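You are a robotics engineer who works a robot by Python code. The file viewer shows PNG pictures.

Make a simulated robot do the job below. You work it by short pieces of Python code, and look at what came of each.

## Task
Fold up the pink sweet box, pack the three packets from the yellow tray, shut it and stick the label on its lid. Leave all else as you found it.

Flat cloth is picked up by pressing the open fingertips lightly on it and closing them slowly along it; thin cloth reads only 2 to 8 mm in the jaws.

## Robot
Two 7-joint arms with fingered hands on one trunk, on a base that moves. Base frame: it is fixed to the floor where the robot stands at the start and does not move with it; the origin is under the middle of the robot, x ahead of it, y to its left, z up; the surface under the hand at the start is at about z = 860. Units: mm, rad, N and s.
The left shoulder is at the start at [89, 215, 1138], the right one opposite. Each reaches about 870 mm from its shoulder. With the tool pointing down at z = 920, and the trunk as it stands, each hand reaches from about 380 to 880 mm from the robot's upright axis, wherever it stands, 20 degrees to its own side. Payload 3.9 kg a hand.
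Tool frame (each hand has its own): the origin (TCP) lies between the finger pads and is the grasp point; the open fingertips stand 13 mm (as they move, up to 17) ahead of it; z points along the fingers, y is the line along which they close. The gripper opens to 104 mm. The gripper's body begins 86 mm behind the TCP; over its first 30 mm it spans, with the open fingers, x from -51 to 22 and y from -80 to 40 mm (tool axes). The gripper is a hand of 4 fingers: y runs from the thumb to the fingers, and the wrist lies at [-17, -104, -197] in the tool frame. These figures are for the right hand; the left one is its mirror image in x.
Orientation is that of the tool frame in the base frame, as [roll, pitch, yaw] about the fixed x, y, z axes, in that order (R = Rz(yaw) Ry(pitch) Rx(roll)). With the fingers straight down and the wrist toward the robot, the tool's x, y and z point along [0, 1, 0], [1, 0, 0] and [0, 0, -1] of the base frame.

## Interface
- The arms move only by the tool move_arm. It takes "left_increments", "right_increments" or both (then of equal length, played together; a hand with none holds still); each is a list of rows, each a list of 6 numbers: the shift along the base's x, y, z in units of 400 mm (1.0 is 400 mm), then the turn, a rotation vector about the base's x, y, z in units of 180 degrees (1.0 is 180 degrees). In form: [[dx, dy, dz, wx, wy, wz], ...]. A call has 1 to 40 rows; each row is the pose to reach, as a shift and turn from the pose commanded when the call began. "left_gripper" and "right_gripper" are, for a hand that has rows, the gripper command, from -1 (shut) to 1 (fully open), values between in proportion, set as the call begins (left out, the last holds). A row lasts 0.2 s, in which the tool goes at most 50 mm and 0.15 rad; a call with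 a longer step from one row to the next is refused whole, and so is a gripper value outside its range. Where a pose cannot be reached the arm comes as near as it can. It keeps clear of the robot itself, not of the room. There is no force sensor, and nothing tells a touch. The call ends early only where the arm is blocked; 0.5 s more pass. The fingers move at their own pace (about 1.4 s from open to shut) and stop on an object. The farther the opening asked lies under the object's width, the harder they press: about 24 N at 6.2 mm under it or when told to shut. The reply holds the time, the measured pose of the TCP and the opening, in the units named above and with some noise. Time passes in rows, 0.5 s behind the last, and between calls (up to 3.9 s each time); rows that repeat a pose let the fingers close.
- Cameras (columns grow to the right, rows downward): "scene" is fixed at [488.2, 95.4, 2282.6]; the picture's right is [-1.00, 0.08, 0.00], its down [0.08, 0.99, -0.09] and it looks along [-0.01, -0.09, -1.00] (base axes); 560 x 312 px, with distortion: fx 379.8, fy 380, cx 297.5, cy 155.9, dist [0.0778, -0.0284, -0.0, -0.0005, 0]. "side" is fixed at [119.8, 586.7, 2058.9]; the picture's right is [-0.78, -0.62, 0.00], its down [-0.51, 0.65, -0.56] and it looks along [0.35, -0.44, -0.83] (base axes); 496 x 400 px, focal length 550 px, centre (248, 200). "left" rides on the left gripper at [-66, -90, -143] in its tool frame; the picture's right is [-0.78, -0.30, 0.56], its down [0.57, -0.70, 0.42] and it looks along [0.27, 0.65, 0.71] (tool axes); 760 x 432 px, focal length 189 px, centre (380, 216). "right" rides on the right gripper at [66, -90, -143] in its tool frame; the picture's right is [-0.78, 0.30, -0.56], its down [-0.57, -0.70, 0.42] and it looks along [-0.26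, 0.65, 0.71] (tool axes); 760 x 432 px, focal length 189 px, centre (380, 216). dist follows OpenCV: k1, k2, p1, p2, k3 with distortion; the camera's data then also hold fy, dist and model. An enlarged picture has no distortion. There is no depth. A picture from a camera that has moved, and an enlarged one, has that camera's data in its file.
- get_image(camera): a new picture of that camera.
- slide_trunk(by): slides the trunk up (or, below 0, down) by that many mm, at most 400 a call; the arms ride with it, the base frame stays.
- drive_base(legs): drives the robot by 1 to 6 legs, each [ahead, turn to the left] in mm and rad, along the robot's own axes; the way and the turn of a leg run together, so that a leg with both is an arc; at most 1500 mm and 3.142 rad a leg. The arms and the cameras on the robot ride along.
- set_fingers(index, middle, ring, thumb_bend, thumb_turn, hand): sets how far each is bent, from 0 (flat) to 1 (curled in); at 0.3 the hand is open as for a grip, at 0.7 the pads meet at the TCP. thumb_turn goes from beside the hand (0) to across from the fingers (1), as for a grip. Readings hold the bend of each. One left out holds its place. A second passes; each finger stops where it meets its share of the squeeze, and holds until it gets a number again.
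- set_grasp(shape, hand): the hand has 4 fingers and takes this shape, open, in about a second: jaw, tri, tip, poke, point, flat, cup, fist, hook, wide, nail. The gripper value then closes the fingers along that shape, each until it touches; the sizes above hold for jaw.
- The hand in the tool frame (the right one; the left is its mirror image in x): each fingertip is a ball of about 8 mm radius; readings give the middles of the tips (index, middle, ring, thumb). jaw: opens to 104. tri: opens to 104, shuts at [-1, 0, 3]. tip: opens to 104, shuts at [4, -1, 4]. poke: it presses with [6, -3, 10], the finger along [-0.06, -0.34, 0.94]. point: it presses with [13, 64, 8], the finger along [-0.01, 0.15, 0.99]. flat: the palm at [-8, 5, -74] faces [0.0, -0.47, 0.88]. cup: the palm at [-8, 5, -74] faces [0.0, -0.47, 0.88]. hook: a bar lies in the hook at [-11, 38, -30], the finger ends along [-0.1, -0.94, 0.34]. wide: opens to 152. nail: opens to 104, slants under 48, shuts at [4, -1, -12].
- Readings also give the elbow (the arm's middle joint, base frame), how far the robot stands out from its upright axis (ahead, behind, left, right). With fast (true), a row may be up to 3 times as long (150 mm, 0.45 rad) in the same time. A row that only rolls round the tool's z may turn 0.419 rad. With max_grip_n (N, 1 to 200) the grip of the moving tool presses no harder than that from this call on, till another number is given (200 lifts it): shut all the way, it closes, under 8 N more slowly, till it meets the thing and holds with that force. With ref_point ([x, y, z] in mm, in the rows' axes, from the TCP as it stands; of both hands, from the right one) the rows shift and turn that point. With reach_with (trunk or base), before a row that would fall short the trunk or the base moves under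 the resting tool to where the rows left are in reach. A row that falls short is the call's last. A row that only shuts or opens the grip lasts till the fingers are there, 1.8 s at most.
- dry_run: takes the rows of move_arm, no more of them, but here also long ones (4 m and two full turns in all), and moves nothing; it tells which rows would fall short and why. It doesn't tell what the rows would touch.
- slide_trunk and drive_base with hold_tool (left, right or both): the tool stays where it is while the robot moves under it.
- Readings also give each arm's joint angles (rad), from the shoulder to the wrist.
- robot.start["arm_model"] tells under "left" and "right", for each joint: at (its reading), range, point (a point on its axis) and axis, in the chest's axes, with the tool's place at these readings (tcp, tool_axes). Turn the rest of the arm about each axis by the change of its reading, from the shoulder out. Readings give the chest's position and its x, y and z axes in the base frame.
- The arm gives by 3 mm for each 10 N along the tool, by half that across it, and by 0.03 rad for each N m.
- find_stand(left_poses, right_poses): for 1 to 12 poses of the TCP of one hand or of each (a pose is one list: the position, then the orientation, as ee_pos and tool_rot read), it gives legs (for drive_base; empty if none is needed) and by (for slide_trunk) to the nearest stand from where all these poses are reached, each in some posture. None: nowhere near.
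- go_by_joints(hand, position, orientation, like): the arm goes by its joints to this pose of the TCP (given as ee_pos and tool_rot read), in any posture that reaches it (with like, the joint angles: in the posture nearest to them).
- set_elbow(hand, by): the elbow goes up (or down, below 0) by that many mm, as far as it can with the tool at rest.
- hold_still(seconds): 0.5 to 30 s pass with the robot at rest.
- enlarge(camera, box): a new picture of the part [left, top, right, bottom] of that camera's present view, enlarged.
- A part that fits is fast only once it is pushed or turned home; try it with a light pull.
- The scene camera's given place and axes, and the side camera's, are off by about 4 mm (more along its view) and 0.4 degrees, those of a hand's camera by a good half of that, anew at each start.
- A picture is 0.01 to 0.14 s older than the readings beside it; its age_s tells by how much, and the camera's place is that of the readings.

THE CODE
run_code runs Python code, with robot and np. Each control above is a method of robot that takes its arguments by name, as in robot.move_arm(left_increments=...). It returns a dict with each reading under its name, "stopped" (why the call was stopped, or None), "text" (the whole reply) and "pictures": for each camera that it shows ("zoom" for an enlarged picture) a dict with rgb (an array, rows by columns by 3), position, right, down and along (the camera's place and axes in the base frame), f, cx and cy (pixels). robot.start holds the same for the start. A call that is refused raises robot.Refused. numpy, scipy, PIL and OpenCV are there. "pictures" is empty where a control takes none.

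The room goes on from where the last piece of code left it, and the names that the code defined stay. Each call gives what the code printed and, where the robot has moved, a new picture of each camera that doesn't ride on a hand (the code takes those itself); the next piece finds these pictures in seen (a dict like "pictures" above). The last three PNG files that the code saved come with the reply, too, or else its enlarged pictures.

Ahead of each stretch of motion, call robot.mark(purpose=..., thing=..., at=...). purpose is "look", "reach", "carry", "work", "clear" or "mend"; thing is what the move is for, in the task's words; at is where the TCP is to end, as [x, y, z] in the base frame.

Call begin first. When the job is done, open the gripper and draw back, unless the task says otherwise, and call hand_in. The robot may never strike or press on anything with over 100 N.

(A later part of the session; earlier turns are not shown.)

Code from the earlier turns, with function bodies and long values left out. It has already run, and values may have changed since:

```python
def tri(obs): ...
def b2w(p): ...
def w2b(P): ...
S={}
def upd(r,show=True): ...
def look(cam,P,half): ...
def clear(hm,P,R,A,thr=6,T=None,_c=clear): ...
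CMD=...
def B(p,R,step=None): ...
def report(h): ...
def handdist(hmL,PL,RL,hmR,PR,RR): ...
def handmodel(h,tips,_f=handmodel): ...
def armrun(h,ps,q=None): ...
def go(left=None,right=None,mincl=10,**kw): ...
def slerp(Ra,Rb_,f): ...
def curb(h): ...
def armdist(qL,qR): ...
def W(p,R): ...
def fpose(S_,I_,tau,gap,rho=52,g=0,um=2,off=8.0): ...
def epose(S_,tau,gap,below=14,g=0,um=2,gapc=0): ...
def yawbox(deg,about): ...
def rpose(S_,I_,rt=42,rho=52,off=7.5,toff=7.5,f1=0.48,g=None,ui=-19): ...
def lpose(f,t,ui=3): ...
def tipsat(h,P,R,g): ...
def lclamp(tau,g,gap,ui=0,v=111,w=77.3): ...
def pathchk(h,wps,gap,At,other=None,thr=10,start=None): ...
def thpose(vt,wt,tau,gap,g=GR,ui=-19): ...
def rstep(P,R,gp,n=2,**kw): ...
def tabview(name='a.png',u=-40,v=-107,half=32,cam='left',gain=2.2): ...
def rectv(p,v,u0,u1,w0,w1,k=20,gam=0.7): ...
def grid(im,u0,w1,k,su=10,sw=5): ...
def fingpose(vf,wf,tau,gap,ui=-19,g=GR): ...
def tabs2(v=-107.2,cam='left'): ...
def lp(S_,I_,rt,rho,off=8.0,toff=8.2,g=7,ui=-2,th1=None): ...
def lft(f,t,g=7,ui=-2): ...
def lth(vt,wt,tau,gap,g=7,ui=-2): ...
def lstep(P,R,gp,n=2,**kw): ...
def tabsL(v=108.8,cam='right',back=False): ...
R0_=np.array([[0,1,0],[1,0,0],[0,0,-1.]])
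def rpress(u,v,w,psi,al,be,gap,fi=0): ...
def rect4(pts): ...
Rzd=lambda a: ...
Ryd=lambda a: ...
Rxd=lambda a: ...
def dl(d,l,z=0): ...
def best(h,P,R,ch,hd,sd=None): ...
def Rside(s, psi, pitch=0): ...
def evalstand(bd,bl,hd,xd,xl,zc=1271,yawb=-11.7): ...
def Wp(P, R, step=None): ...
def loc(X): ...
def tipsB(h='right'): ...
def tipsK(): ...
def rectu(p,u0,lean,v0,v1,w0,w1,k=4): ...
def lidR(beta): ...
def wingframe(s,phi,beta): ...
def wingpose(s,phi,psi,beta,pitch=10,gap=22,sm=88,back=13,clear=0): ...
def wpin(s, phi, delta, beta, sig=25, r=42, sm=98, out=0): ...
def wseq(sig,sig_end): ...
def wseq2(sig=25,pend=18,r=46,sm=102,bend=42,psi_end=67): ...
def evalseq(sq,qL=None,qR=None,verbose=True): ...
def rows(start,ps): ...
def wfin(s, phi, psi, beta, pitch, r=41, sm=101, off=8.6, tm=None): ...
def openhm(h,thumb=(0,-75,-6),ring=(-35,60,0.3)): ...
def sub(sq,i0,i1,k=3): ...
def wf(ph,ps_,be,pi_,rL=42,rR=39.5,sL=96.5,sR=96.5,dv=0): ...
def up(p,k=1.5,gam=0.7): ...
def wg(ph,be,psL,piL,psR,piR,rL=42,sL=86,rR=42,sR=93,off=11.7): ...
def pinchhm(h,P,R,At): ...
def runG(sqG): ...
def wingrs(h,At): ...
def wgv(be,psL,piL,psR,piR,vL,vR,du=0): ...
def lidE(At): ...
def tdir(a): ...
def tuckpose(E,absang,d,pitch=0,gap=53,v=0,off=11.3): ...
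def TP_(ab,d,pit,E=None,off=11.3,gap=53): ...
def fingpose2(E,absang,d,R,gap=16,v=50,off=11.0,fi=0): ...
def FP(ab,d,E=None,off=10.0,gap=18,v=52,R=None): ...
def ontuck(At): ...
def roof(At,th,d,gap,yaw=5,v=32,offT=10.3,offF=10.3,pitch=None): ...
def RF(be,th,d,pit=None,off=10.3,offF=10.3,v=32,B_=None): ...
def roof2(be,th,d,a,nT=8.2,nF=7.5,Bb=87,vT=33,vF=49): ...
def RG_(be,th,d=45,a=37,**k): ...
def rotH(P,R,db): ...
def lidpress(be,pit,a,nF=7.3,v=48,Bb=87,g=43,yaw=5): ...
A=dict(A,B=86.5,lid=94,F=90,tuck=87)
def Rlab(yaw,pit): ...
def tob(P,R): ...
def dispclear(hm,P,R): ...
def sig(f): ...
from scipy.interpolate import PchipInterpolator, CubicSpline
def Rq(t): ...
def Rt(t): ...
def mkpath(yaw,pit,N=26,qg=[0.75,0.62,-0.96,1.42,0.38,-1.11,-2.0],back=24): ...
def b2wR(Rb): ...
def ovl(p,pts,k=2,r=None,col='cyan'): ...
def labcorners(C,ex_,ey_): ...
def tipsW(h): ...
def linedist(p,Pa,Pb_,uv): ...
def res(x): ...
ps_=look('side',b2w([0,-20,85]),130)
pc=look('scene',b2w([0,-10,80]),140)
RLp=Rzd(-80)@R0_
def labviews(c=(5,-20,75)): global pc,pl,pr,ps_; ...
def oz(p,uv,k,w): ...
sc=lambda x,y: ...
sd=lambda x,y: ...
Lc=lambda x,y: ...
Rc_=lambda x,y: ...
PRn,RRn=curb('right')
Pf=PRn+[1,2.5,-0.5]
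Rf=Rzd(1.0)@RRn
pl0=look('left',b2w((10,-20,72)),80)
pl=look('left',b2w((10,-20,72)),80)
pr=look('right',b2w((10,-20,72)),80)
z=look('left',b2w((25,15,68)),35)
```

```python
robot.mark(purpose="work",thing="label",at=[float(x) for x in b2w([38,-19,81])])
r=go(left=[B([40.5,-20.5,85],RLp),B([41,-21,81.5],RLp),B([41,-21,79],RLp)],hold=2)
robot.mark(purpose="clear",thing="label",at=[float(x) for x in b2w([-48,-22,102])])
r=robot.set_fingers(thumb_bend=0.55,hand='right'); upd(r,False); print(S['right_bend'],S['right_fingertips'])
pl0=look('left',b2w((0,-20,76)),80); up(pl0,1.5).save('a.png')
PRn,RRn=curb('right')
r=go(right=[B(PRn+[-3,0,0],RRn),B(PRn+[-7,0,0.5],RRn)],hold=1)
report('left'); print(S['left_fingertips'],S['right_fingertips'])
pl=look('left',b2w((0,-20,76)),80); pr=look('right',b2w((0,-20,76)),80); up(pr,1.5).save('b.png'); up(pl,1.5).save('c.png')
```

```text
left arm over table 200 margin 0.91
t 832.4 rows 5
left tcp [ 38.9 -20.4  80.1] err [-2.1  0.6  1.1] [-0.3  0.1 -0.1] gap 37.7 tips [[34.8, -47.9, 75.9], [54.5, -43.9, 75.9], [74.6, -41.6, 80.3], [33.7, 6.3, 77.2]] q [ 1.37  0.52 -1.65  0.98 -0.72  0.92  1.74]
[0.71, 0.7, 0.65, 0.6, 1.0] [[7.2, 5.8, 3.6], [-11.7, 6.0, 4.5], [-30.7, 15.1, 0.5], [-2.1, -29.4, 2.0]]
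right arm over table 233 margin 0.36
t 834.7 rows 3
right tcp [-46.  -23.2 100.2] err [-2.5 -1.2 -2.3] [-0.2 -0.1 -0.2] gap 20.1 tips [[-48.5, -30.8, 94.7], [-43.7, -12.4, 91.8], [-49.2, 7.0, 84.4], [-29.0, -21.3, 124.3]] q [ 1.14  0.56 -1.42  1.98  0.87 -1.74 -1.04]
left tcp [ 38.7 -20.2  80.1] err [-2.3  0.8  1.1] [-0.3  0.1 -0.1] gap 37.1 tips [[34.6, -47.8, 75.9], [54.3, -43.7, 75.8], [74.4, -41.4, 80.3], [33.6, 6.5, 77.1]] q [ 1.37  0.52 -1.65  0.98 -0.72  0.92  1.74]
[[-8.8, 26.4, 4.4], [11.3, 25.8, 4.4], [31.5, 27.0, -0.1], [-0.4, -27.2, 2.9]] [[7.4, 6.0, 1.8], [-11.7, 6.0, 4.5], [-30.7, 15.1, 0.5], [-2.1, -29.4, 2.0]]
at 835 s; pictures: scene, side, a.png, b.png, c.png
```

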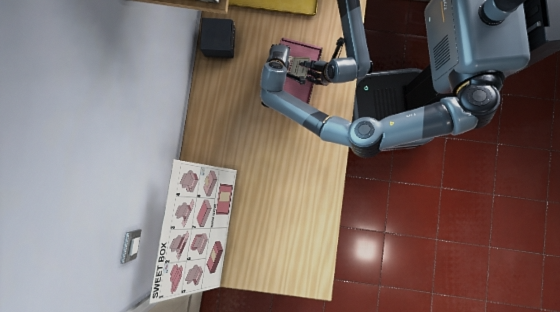

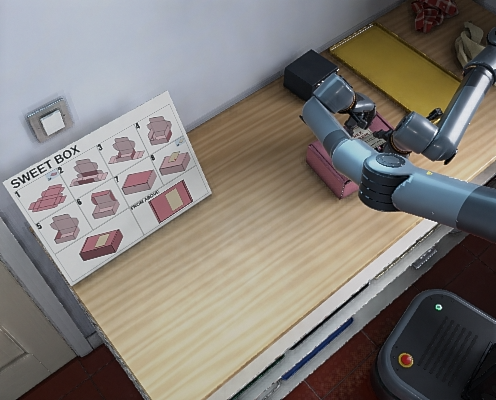

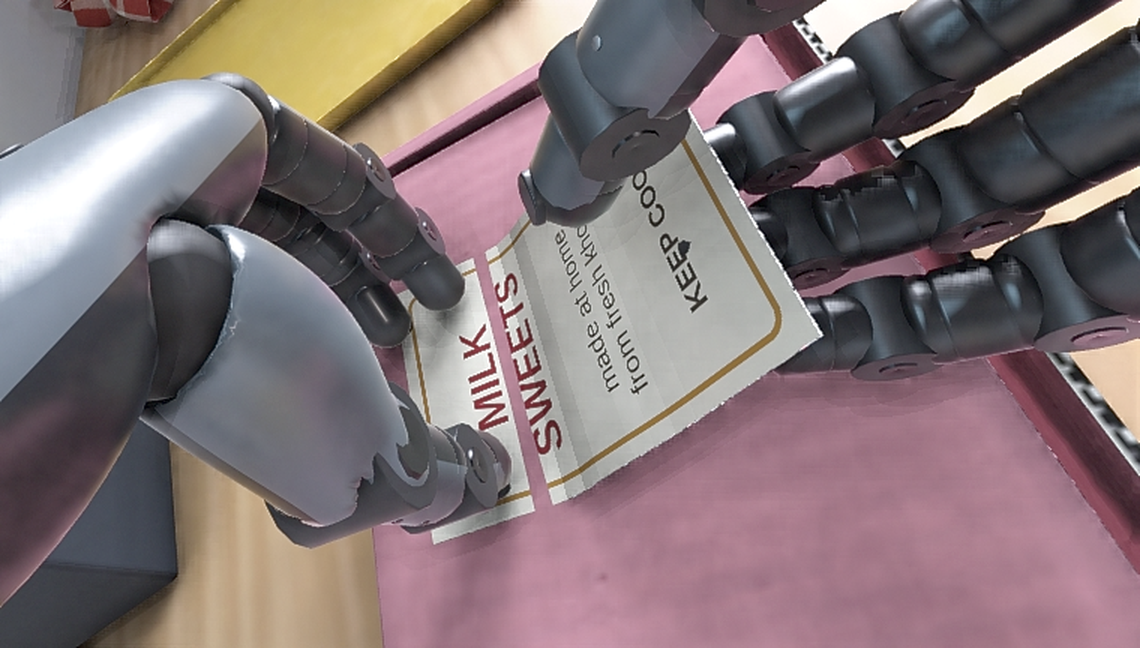

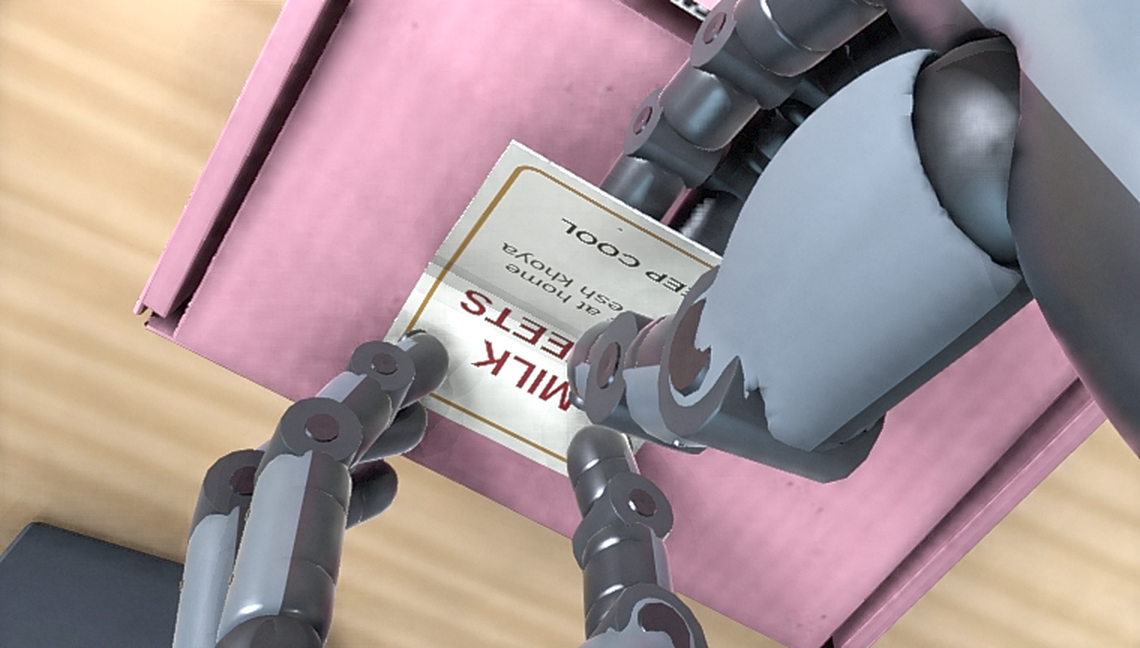

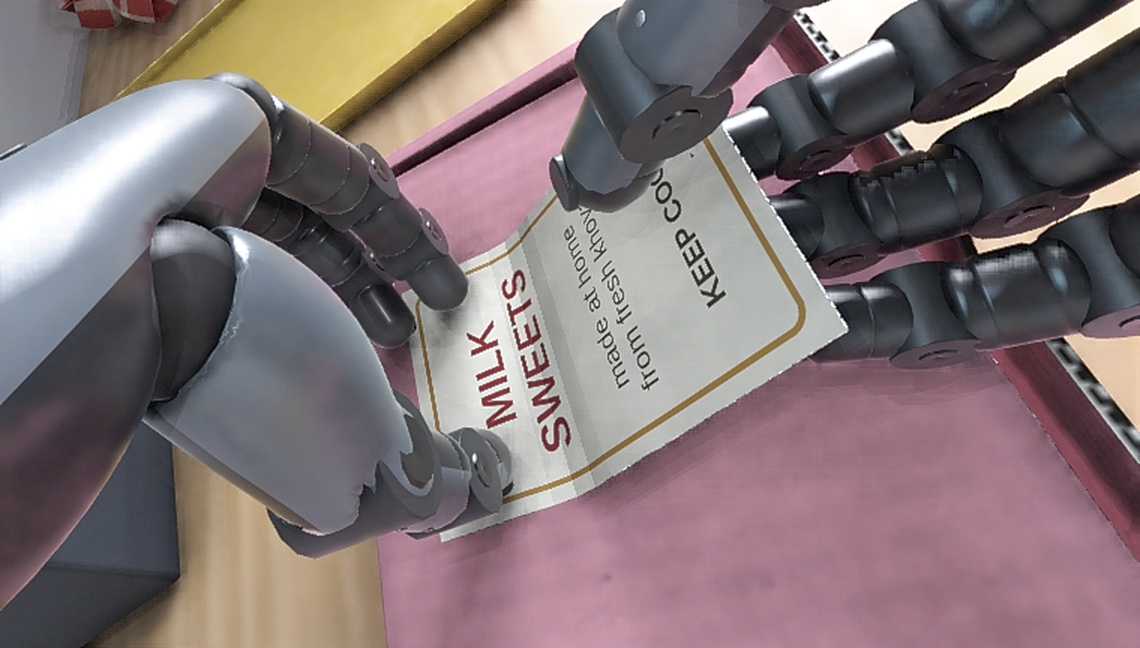

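```python
for nm,p,pts in (('before',pl0,((433,544),(372,520),(384,645),(602,577),(820,337))),('after',pl,((441,541),(377,545),(386,645),(604,577),(848,328)))):
    print(nm,[oz(p,uv,1.5,66.5)[:2].tolist() for uv in pts])
for nm,uv in (('lid back R',(173,339)),('lid back L',(820,645)),('far',(422,403)),('far',(566,474)),('right',(386,338)),('right',(424,272))): print('R',nm,oz(pr,uv,1.5,66.5))
z=look('left',b2w((-45,-15,92)),45); up(z,1.5).save('a.png')
z=look('left',b2w((35,10,68)),35); up(z,1.5).save('b.png')
```

```text
before [[55.1, 16.0], [73.5, 5.0], [73.7, 35.1], [13.6, 33.5], [-48.0, 0.9]]
after [[52.1, 15.9], [72.2, 11.7], [72.4, 35.2], [12.5, 33.6], [-54.1, 1.1]]
R lid back R [  70.3 -105.2   66.5]
R lid back L [ 65.7 102.6  66.5]
R far [ 51.8 -39.4  66.5]
R far [51.3  5.7 66.5]
R right [ 37.9 -57.   66.5]
R right [ 13.9 -57.6  66.5]
at 835 s; pictures: a.png, b.png
```

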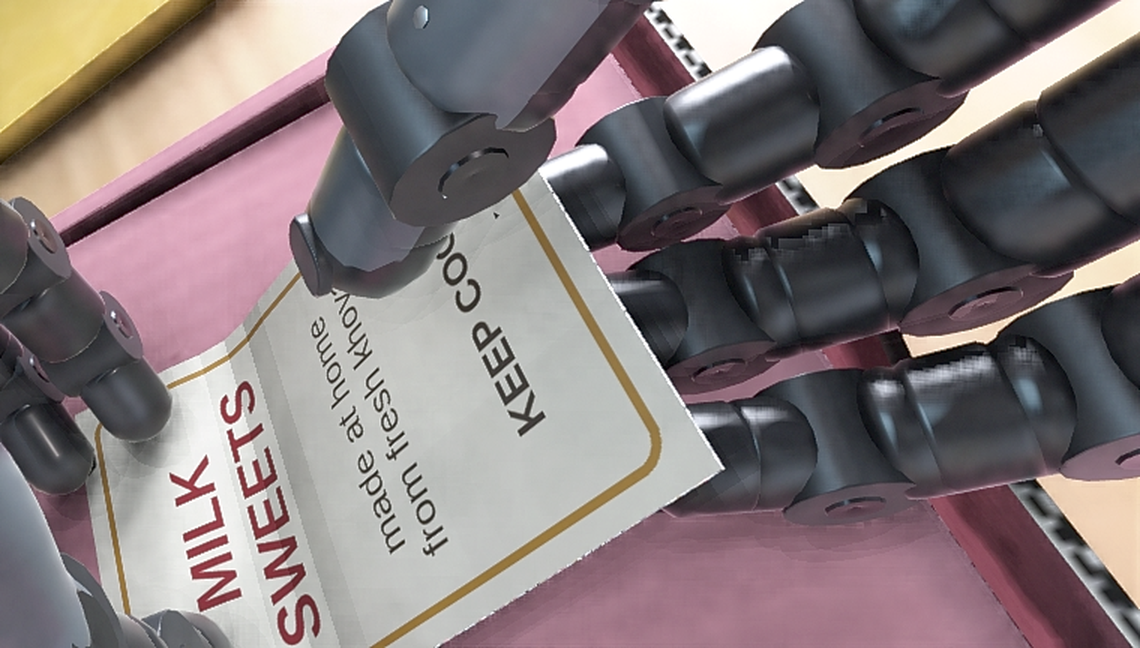

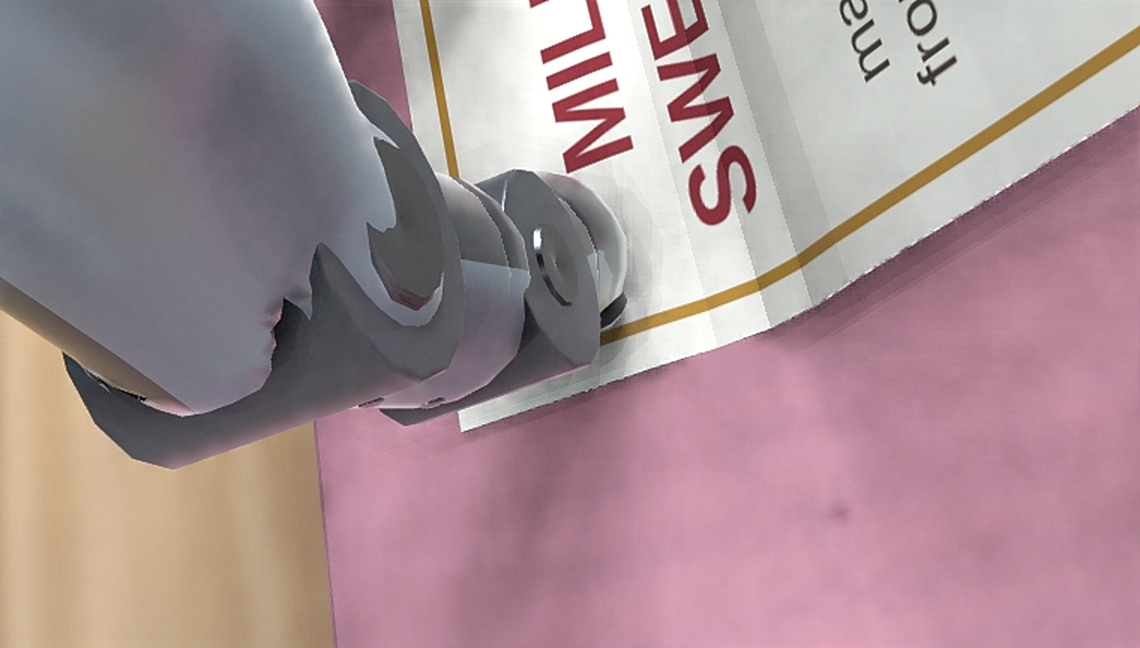

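```python
PRn,RRn=curb('right')
robot.mark(purpose="clear",thing="label",at=[float(x) for x in b2w([-55,-23,100])])
r=go(left=[B([41,-21,78],RLp)]*4,right=[B(PRn+[-1,0,0],RRn),B(PRn+[-3.5,0,0],RRn),B(PRn+[-6,0,0],RRn),B(PRn+[-8,0,0],RRn)],hold=1)
print(S['left_fingertips'],S['right_fingertips'])
pl=look('left',b2w((0,-20,76)),80); pr=look('right',b2w((0,-20,76)),80); up(pr,1.5).save('b.png'); up(pl,1.5).save('c.png')
z=look('left',b2w((-45,-15,92)),45); up(z,1.5).save('a.png')
```

```text
left arm over table 199 margin 0.91
right arm over table 234 margin 0.36
t 836.8 rows 5
left tcp [ 38.2 -20.2  79.9] err [-2.8  0.8  1.9] [-0.3  0.   0. ] gap 36.0 tips [[34.2, -47.8, 75.7], [53.9, -43.7, 75.7], [74.0, -41.3, 80.1], [33.1, 6.5, 76.9]] q [ 1.37  0.52 -1.65  0.98 -0.72  0.92  1.74]
right tcp [-54.4 -21.9  98.8] err [-2.9  0.1 -3.7] [-0.1 -0.1 -0. ] gap 20.3 tips [[-55.9, -28.8, 92.7], [-52.1, -11.1, 90.4], [-57.7, 8.3, 83.0], [-38.1, -19.9, 121.5]] q [ 1.13  0.55 -1.43  2.    0.87 -1.74 -1.03]
[[-8.8, 26.4, 4.4], [11.3, 25.8, 4.4], [31.5, 27.0, -0.1], [-0.4, -27.2, 2.9]] [[6.5, 6.0, 2.8], [-11.7, 6.0, 4.5], [-30.7, 15.1, 0.5], [-2.3, -27.9, 2.1]]
at 837 s; pictures: scene, side, b.png, c.png, a.png
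```

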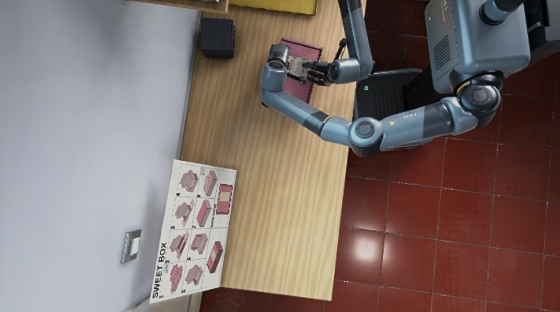

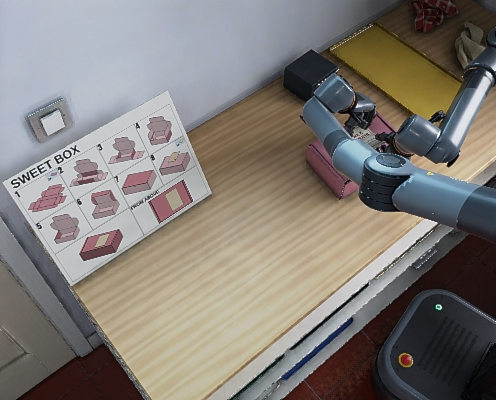

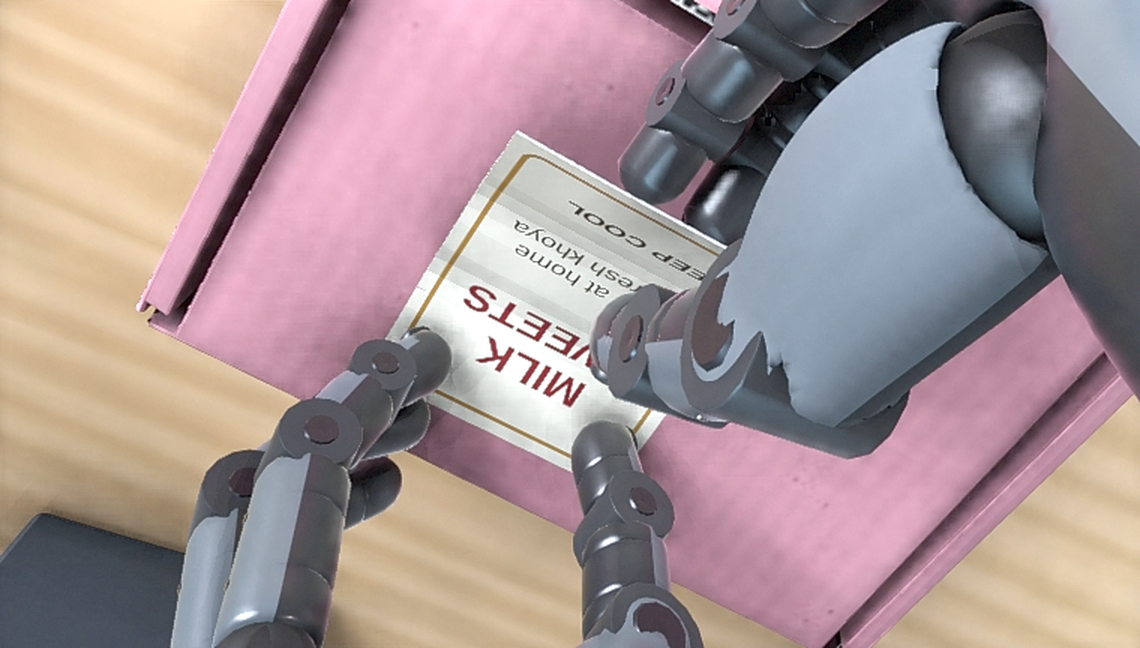

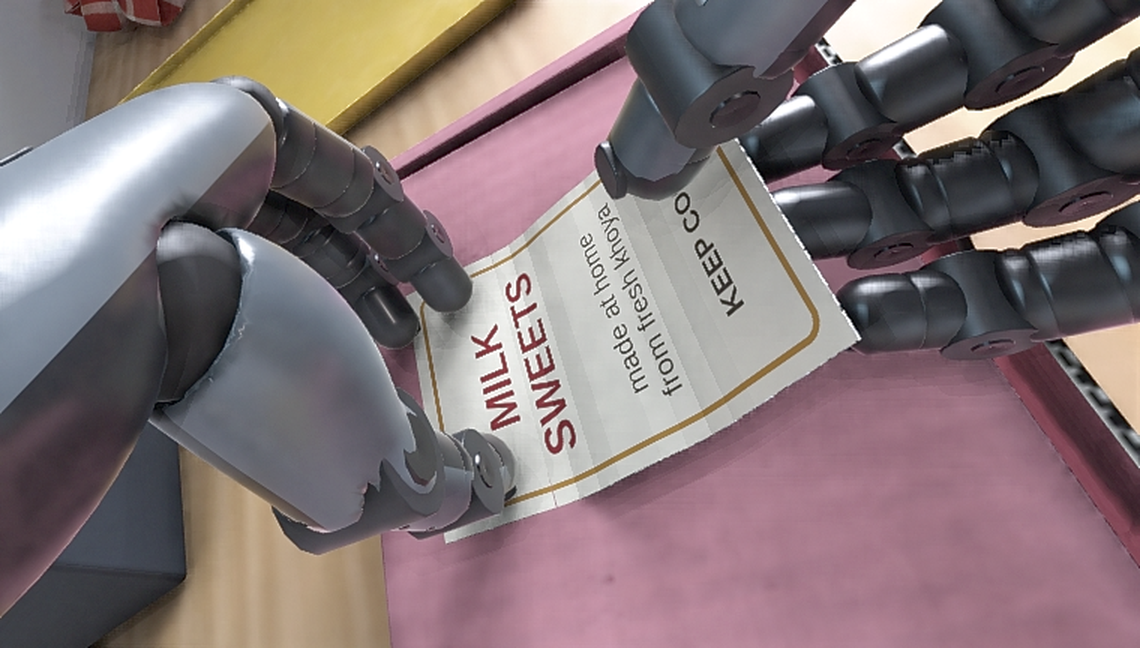

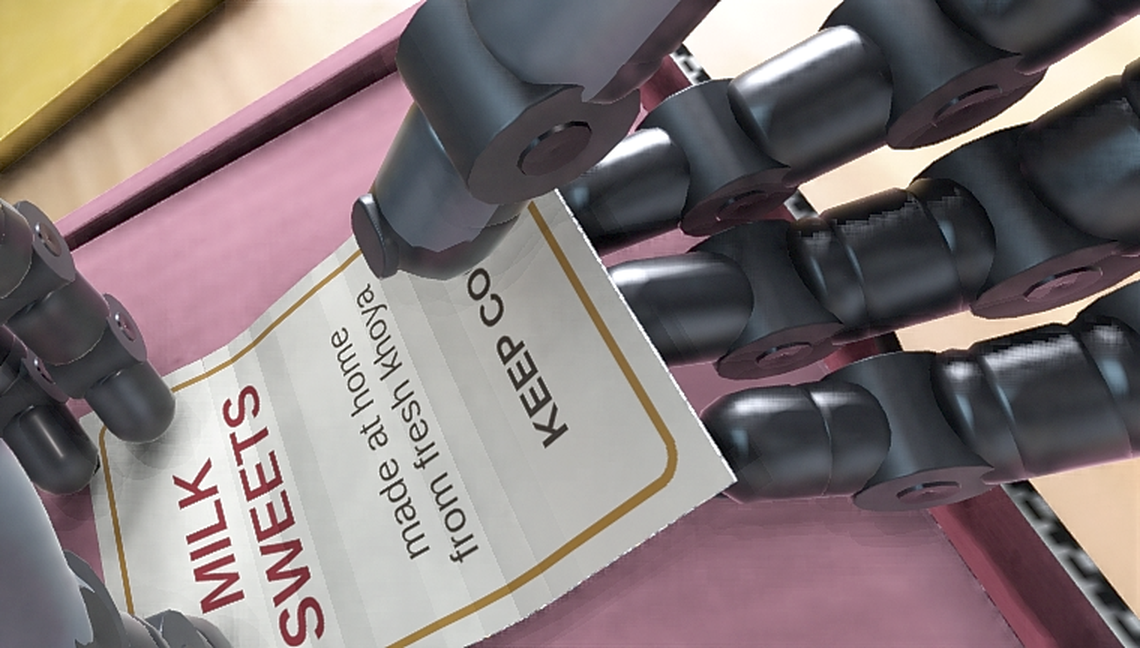

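```python
PRn,RRn=curb('right')
hmR=handmodel('right',np.array(S['right_fingertips']))
ww=[PRn+[-5,0,1],PRn+[-12,0,3],PRn+[-21,-1,7],PRn+[-30,-5,13]]
for P in ww: print(clear(hmR,P+[-3+2.7,0,-3.5],RRn,A,8))
robot.mark(purpose="clear",thing="label",at=[float(x) for x in b2w(ww[-1])])
r=go(right=[B(P,RRn) for P in ww])
report('left')
pl=look('left',b2w((0,-20,70)),85); pr=look('right',b2w((-10,-20,70)),85); up(pr,1.5).save('b.png'); up(pl,1.5).save('c.png')
```

```text
{'ring2-F': 3.9, 'ring3-F': 5.4, 'ring3-lid': 7.6, 'ring3-tuck': 7.6}
{}
{}
{}
right arm over table 236 margin 0.35
t 838.1 rows 4
right tcp [-84.2 -28.  113.7] err [-2.7 -1.  -1.8] [-0.  -0.1  0.1] gap 20.2 tips [[-85.7, -34.8, 107.7], [-82.0, -17.1, 105.4], [-87.6, 2.3, 98.0], [-67.9, -25.9, 136.5]] q [ 1.16  0.56 -1.44  2.1   0.9  -1.79 -0.94]
left tcp [ 38.6 -21.   80.4] err [-2.4 -0.   2.4] [-0.5  0.1 -0. ] gap 38.5 tips [[34.5, -48.6, 76.2], [54.2, -44.5, 76.1], [74.3, -42.2, 80.6], [32.7, 6.2, 77.8]] q [ 1.36  0.52 -1.65  0.98 -0.72  0.92  1.73]
at 838 s; pictures: scene, side, b.png, c.png
```

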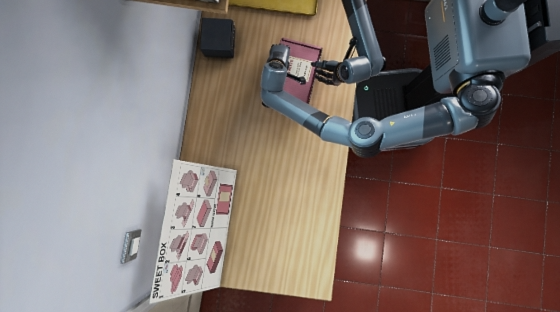

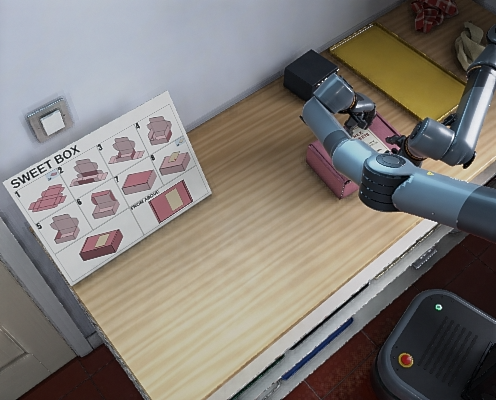

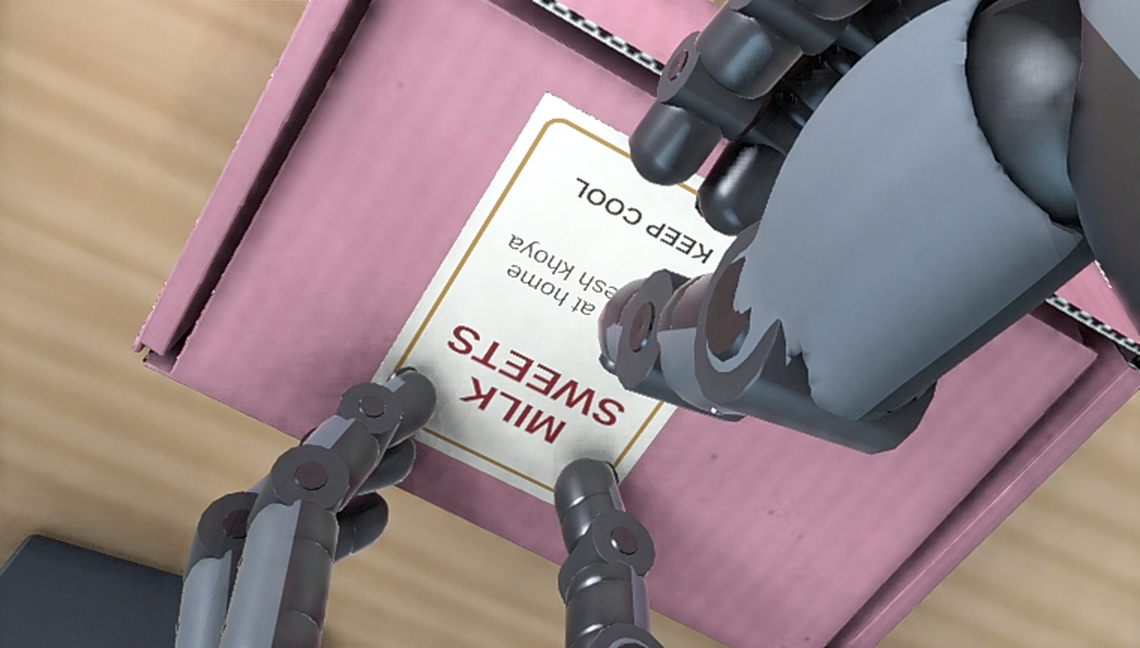

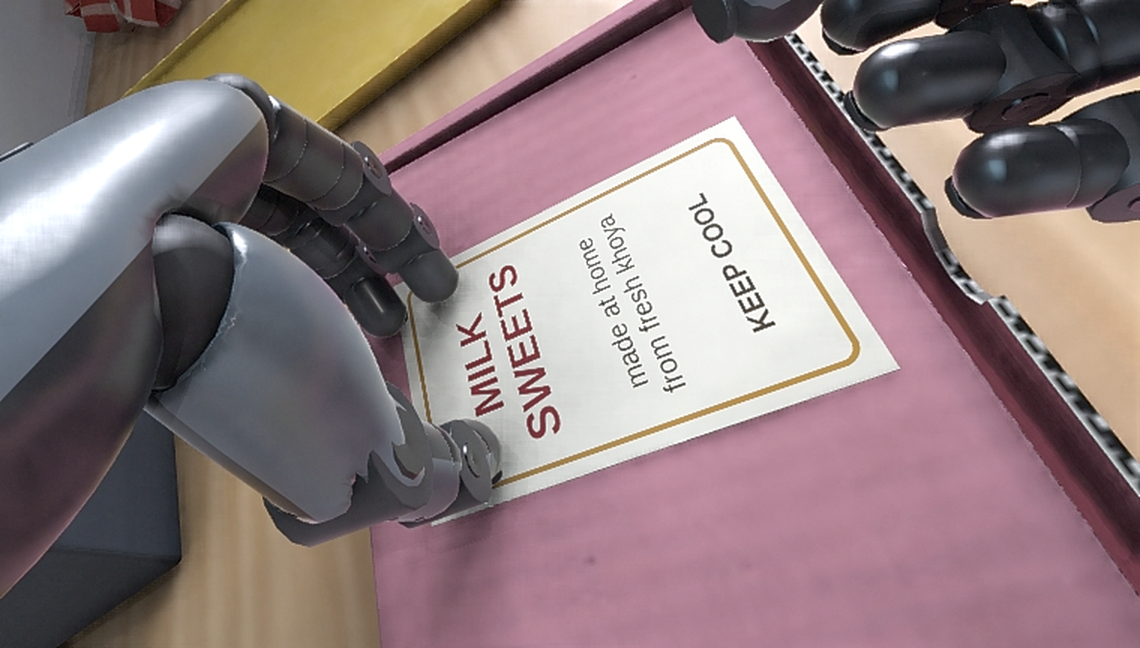

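```python
for nm,uv,w in (('NL',(900,369),63.5),('NR',(735,116),63.5),('FL',(431,524),67),('lid front',(1140,596),62.5),('lid front',(750,45),62.5),('back',(381,645),67)): print('L',nm,oz(pl,uv,1.5,w))
for nm,uv,w in (('NR',(546,92),63.5),('lidBR',(168,373),67),('lidFL',(1096,350),62.5),('lid front',(487,0),62.5),('far',(410,436),67),('far',(555,505),67)): print('R',nm,oz(pr,uv,1.5,w))
print(w2b(tri([(pl,np.array([735,116])/1.5),(pr,np.array([546,92])/1.5)])[0]))
z0=look('left',b2w((-25,15,64)),30); up(z0,1.5).save('a.png')
PRn,RRn=curb('right'); PLn,RLn=curb('left'); hmL=handmodel('left',np.array(S['left_fingertips']))
splR=PchipInterpolator([0,0.3,0.65,1],np.array([PRn,[-76,-80,140],[-40,-150,165],[10,-215,180]]))
spR=[(splR(t),Rzd(-5*t)@Ryd(15*t)@RRn) for t in (0.08,0.2,0.34,0.48,0.62,0.76,0.89,1)]
q=np.array(S['right_joint angles']); qL=np.array(S['left_joint angles'])
for P,R in spR:
    o,q=armrun('right',[B(P,R)],q); c=clear(hmR,P+[0,-1,-2.2],R,A,30)
    print(P.round(0),handdist(hmL,PLn,RLn,hmR,P,R),armdist(qL,q),{k:v for k,v in sorted(c.items(),key=lambda x:x[1])[:1]},o[0][0],float(o[0][1]),q.round(1))
print(robot.dry_run(right_increments=rows(CMD['right'],[B(*p) for p in spR]))['text'])
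```

```text
L NL [-60.8  14.7  63.5]
L NR [-60.3 -61.7  63.5]
L FL [53.5 15.3 67. ]
L lid front [-72.2  58.6  62.5]
L lid front [-73.5 -82.6  62.5]
L back [73.5 39.3 67. ]
R NR [-62.1 -57.6  63.5]
R lidBR [  69.  -105.5   67. ]
R lidFL [-75.  103.9  62.5]
R lid front [-75.2 -81.1  62.5]
R far [ 51.3 -39.1  67. ]
R far [50.8  7.5 67. ]
[-61.37 -58.79  65.33]
[-81. -41. 122.] (73, 'cam', 'ring') 121 {'ring3-F': 29.3} 259 0.34 [ 1.3  0.6 -1.5  2.1  1.  -1.7 -0.9]
[-79. -62. 132.] (76, 'index1', 'th3') 137 {} 273 0.29 [ 1.4  0.7 -1.6  2.2  1.1 -1.6 -0.9]
[-74. -88. 143.] (76, 'index1', 'th3') 158 {} 289 0.22 [ 1.5  0.8 -1.6  2.3  1.2 -1.5 -0.9]
[ -61. -116.  154.] (79, 'index1', 'th3') 170 {} 303 0.17 [ 1.5  1.  -1.6  2.3  1.3 -1.5 -0.9]
[ -44. -144.  163.] (82, 'index1', 'ring3') 175 {} 316 0.15 [ 1.5  1.1 -1.6  2.4  1.3 -1.4 -1. ]
[ -26. -171.  171.] (88, 'index1', 'ring3') 183 {} 326 0.15 [ 1.5  1.2 -1.6  2.4  1.4 -1.4 -1.2]
[  -7. -195.  176.] (100, 'index1', 'ring3') 194 {} 334 0.17 [ 1.5  1.3 -1.6  2.3  1.5 -1.4 -1.3]
[  10. -215.  180.] (114, 'index1', 'ring2') 205 {} 309 0.21 [ 1.5  1.3 -1.6  2.3  1.5 -1.4 -1.4]
every row is in reach
right fingertips at the last pose, as now bent (base frame): [[395.0, -542.0, 1035.0], [404.0, -527.0, 1032.0], [406.0, -505.0, 1026.0], [421.0, -543.0, 1058.0]]
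at 838 s; pictures: scene, side, a.png
```

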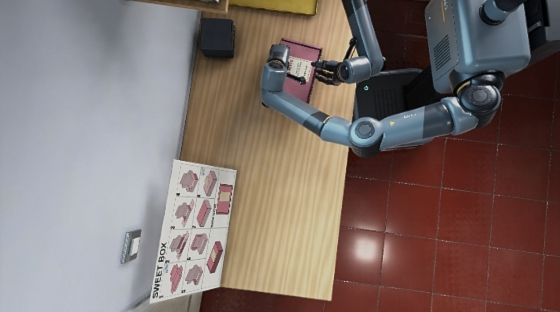

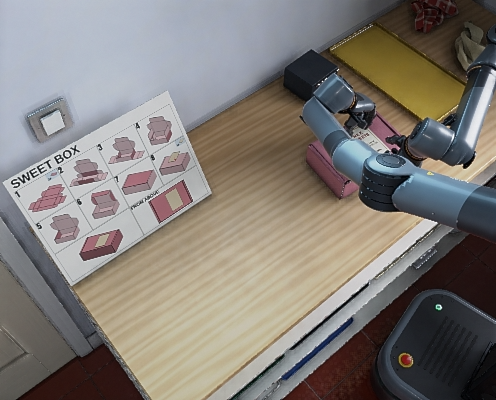

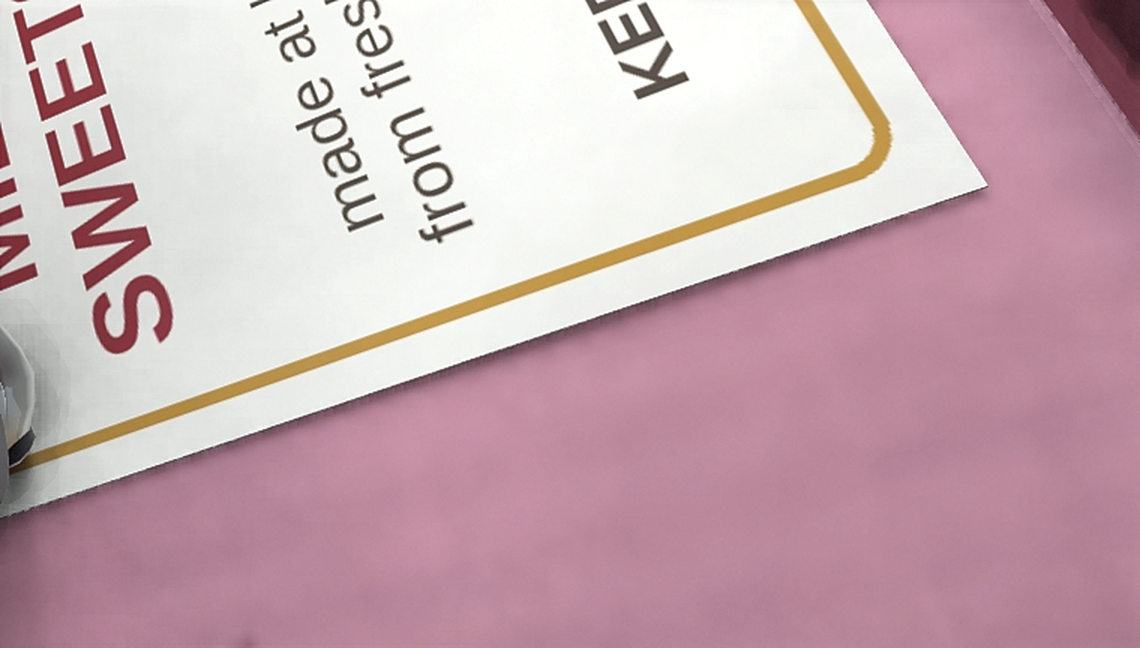

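```python
RW=Ryd(-1.5)@Rzd(-86)@R0_
wl=lambda u,d=0: 79.2+0.025*(u-38)+d
Lw=[B([41,-21.5,84],RLp),B([41.5,-22,87],slerp(RLp,RW,0.5) if False else Ryd(-0.7)@Rzd(-83)@R0_),B([42,-22.5,87],RW),B([42,-22.5,83],RW),B([42,-22.5,wl(42)],RW),B([38,-22.5,wl(38)],RW),B([30,-22.5,wl(30)],RW),B([21,-22.5,wl(21)],RW)]
robot.mark(purpose="work",thing="label",at=[float(x) for x in b2w([21,-22,80])])
# the tips leave the label before the jaw starts to close (the jaw lags by about 0.4 s)
r=go(left=Lw,right=[B(P,R,50) for P,R in spR],lg=6)
print(S['left_fingertips'])
pl=look('left',b2w((0,-20,70)),85); pr=look('right',b2w((0,-20,70)),100); up(pr,1.5).save('b.png'); up(pl,1.5).save('c.png')
```

```text
left arm over table 200 margin 0.86
right arm over table 259 margin 0.15
t 841.0 rows 8
left tcp [ 20.2 -21.5  79.6] err [-0.8  1.   0.8] [-0.1 -0.   0.2] gap 6.1 tips [[13.0, -32.7, 76.0], [32.0, -31.5, 75.2], [51.0, -31.3, 80.8], [18.4, -9.5, 76.3]] q [ 1.36  0.56 -1.64  1.07 -0.75  0.93  1.67]
right tcp [   6.7 -214.5  175.2] err [-3.3  0.5 -4.8] [ 0.2 -0.4 -0.1] gap 20.2 tips [[3.1, -221.0, 169.7], [7.7, -203.6, 166.6], [2.1, -183.7, 161.0], [28.3, -214.4, 193.1]] q [ 1.08  1.29 -1.13  2.31  1.37 -1.61 -1.37]
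[[-8.1, 10.6, 3.4], [10.9, 10.8, 4.7], [30.0, 12.0, -0.4], [-1.0, -12.1, 3.2]]
at 841 s; pictures: scene, side, b.png, c.png
```

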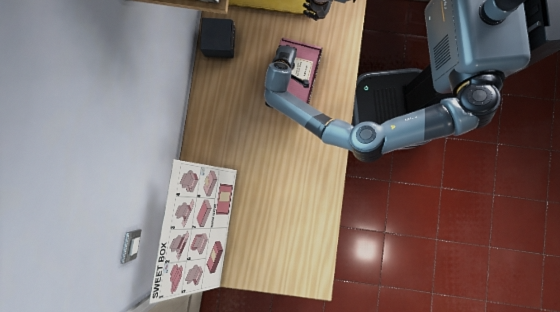

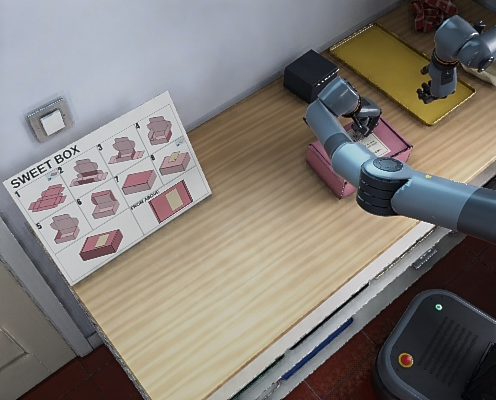

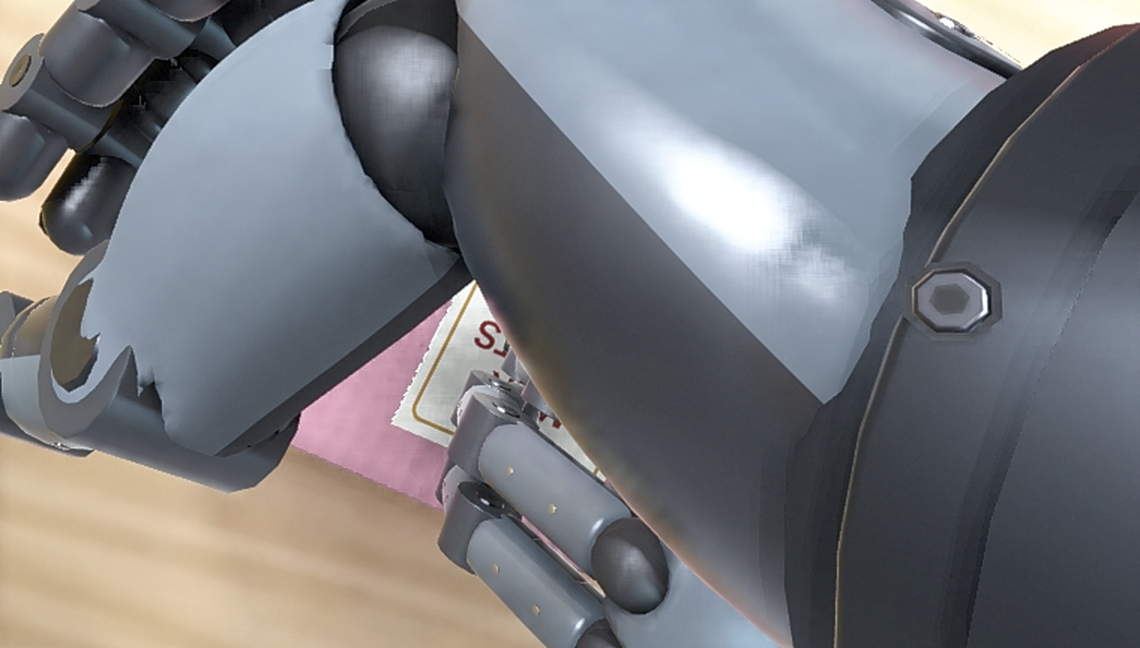

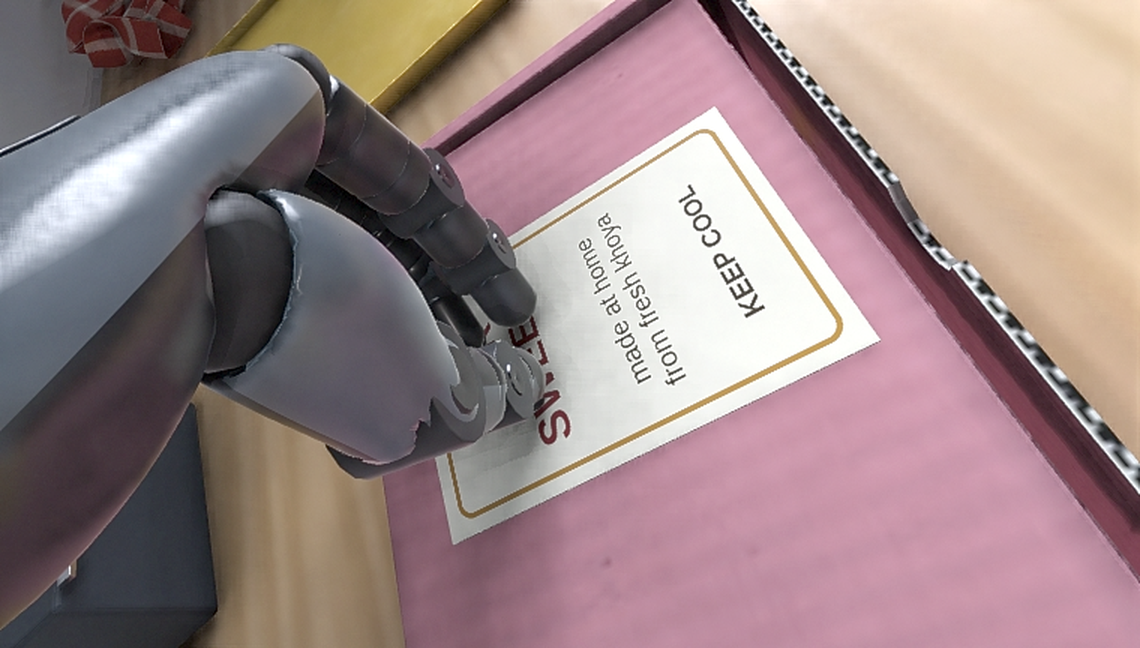

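```python
for nm,uv,w in (('NL',(879,340),63.5),('NR',(715,107),63.5),('FL',(453,544),67),('lid front',(1140,585),62.5),('lid front',(730,45),62.5),('back',(404,645),67)): print('L',nm,oz(pl,uv,1.5,w))
z0=look('left',b2w((-25,15,64)),30); up(z0,1.5).save('a.png')
```

```text
L NL [-60.2  15.1  63.5]
L NR [-59.8 -60.2  63.5]
L FL [52.7 16.1 67. ]
L lid front [-71.3  65.4  62.5]
L lid front [-72.6 -77.1  62.5]
L back [73.4 33.2 67. ]
at 841 s; pictures: a.png
```

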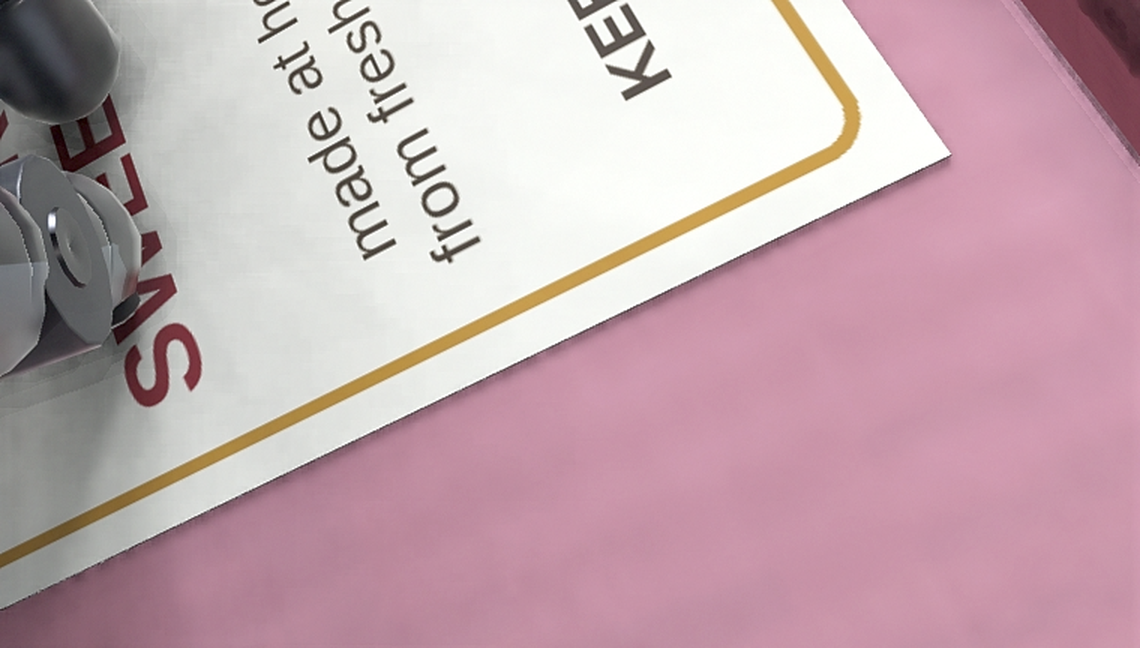

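```python
robot.mark(purpose="work",thing="label",at=[float(x) for x in b2w([-46,-22,78])])
r=go(left=[B([13,-23,wl(13,-0.7)],RW,9),B([-45,-23,wl(-45,-0.9)],RW,8)])
print(S['left_fingertips'])
pl=look('left',b2w((-10,-20,66)),85); up(pl,1.5).save('c.png')
z0=look('left',b2w((-25,15,64)),30); up(z0,1.5).save('a.png')
```

```text
left arm over table 199 margin 0.94
t 843.2 rows 9
left tcp [-46.2 -21.4  77.7] err [-1.2  1.6  1.5] [-0.1 -0.   0.1] gap 6.2 tips [[-53.3, -31.6, 73.2], [-34.4, -30.9, 74.2], [-15.4, -31.2, 78.9], [-46.5, -10.4, 74.8]] q [ 1.35  0.76 -1.67  1.42 -0.84  0.79  1.78]
[[-7.9, 9.7, 4.3], [11.0, 10.4, 3.8], [30.0, 12.0, -0.4], [0.4, -11.0, 2.9]]
at 843 s; pictures: scene, side, c.png, a.png
```

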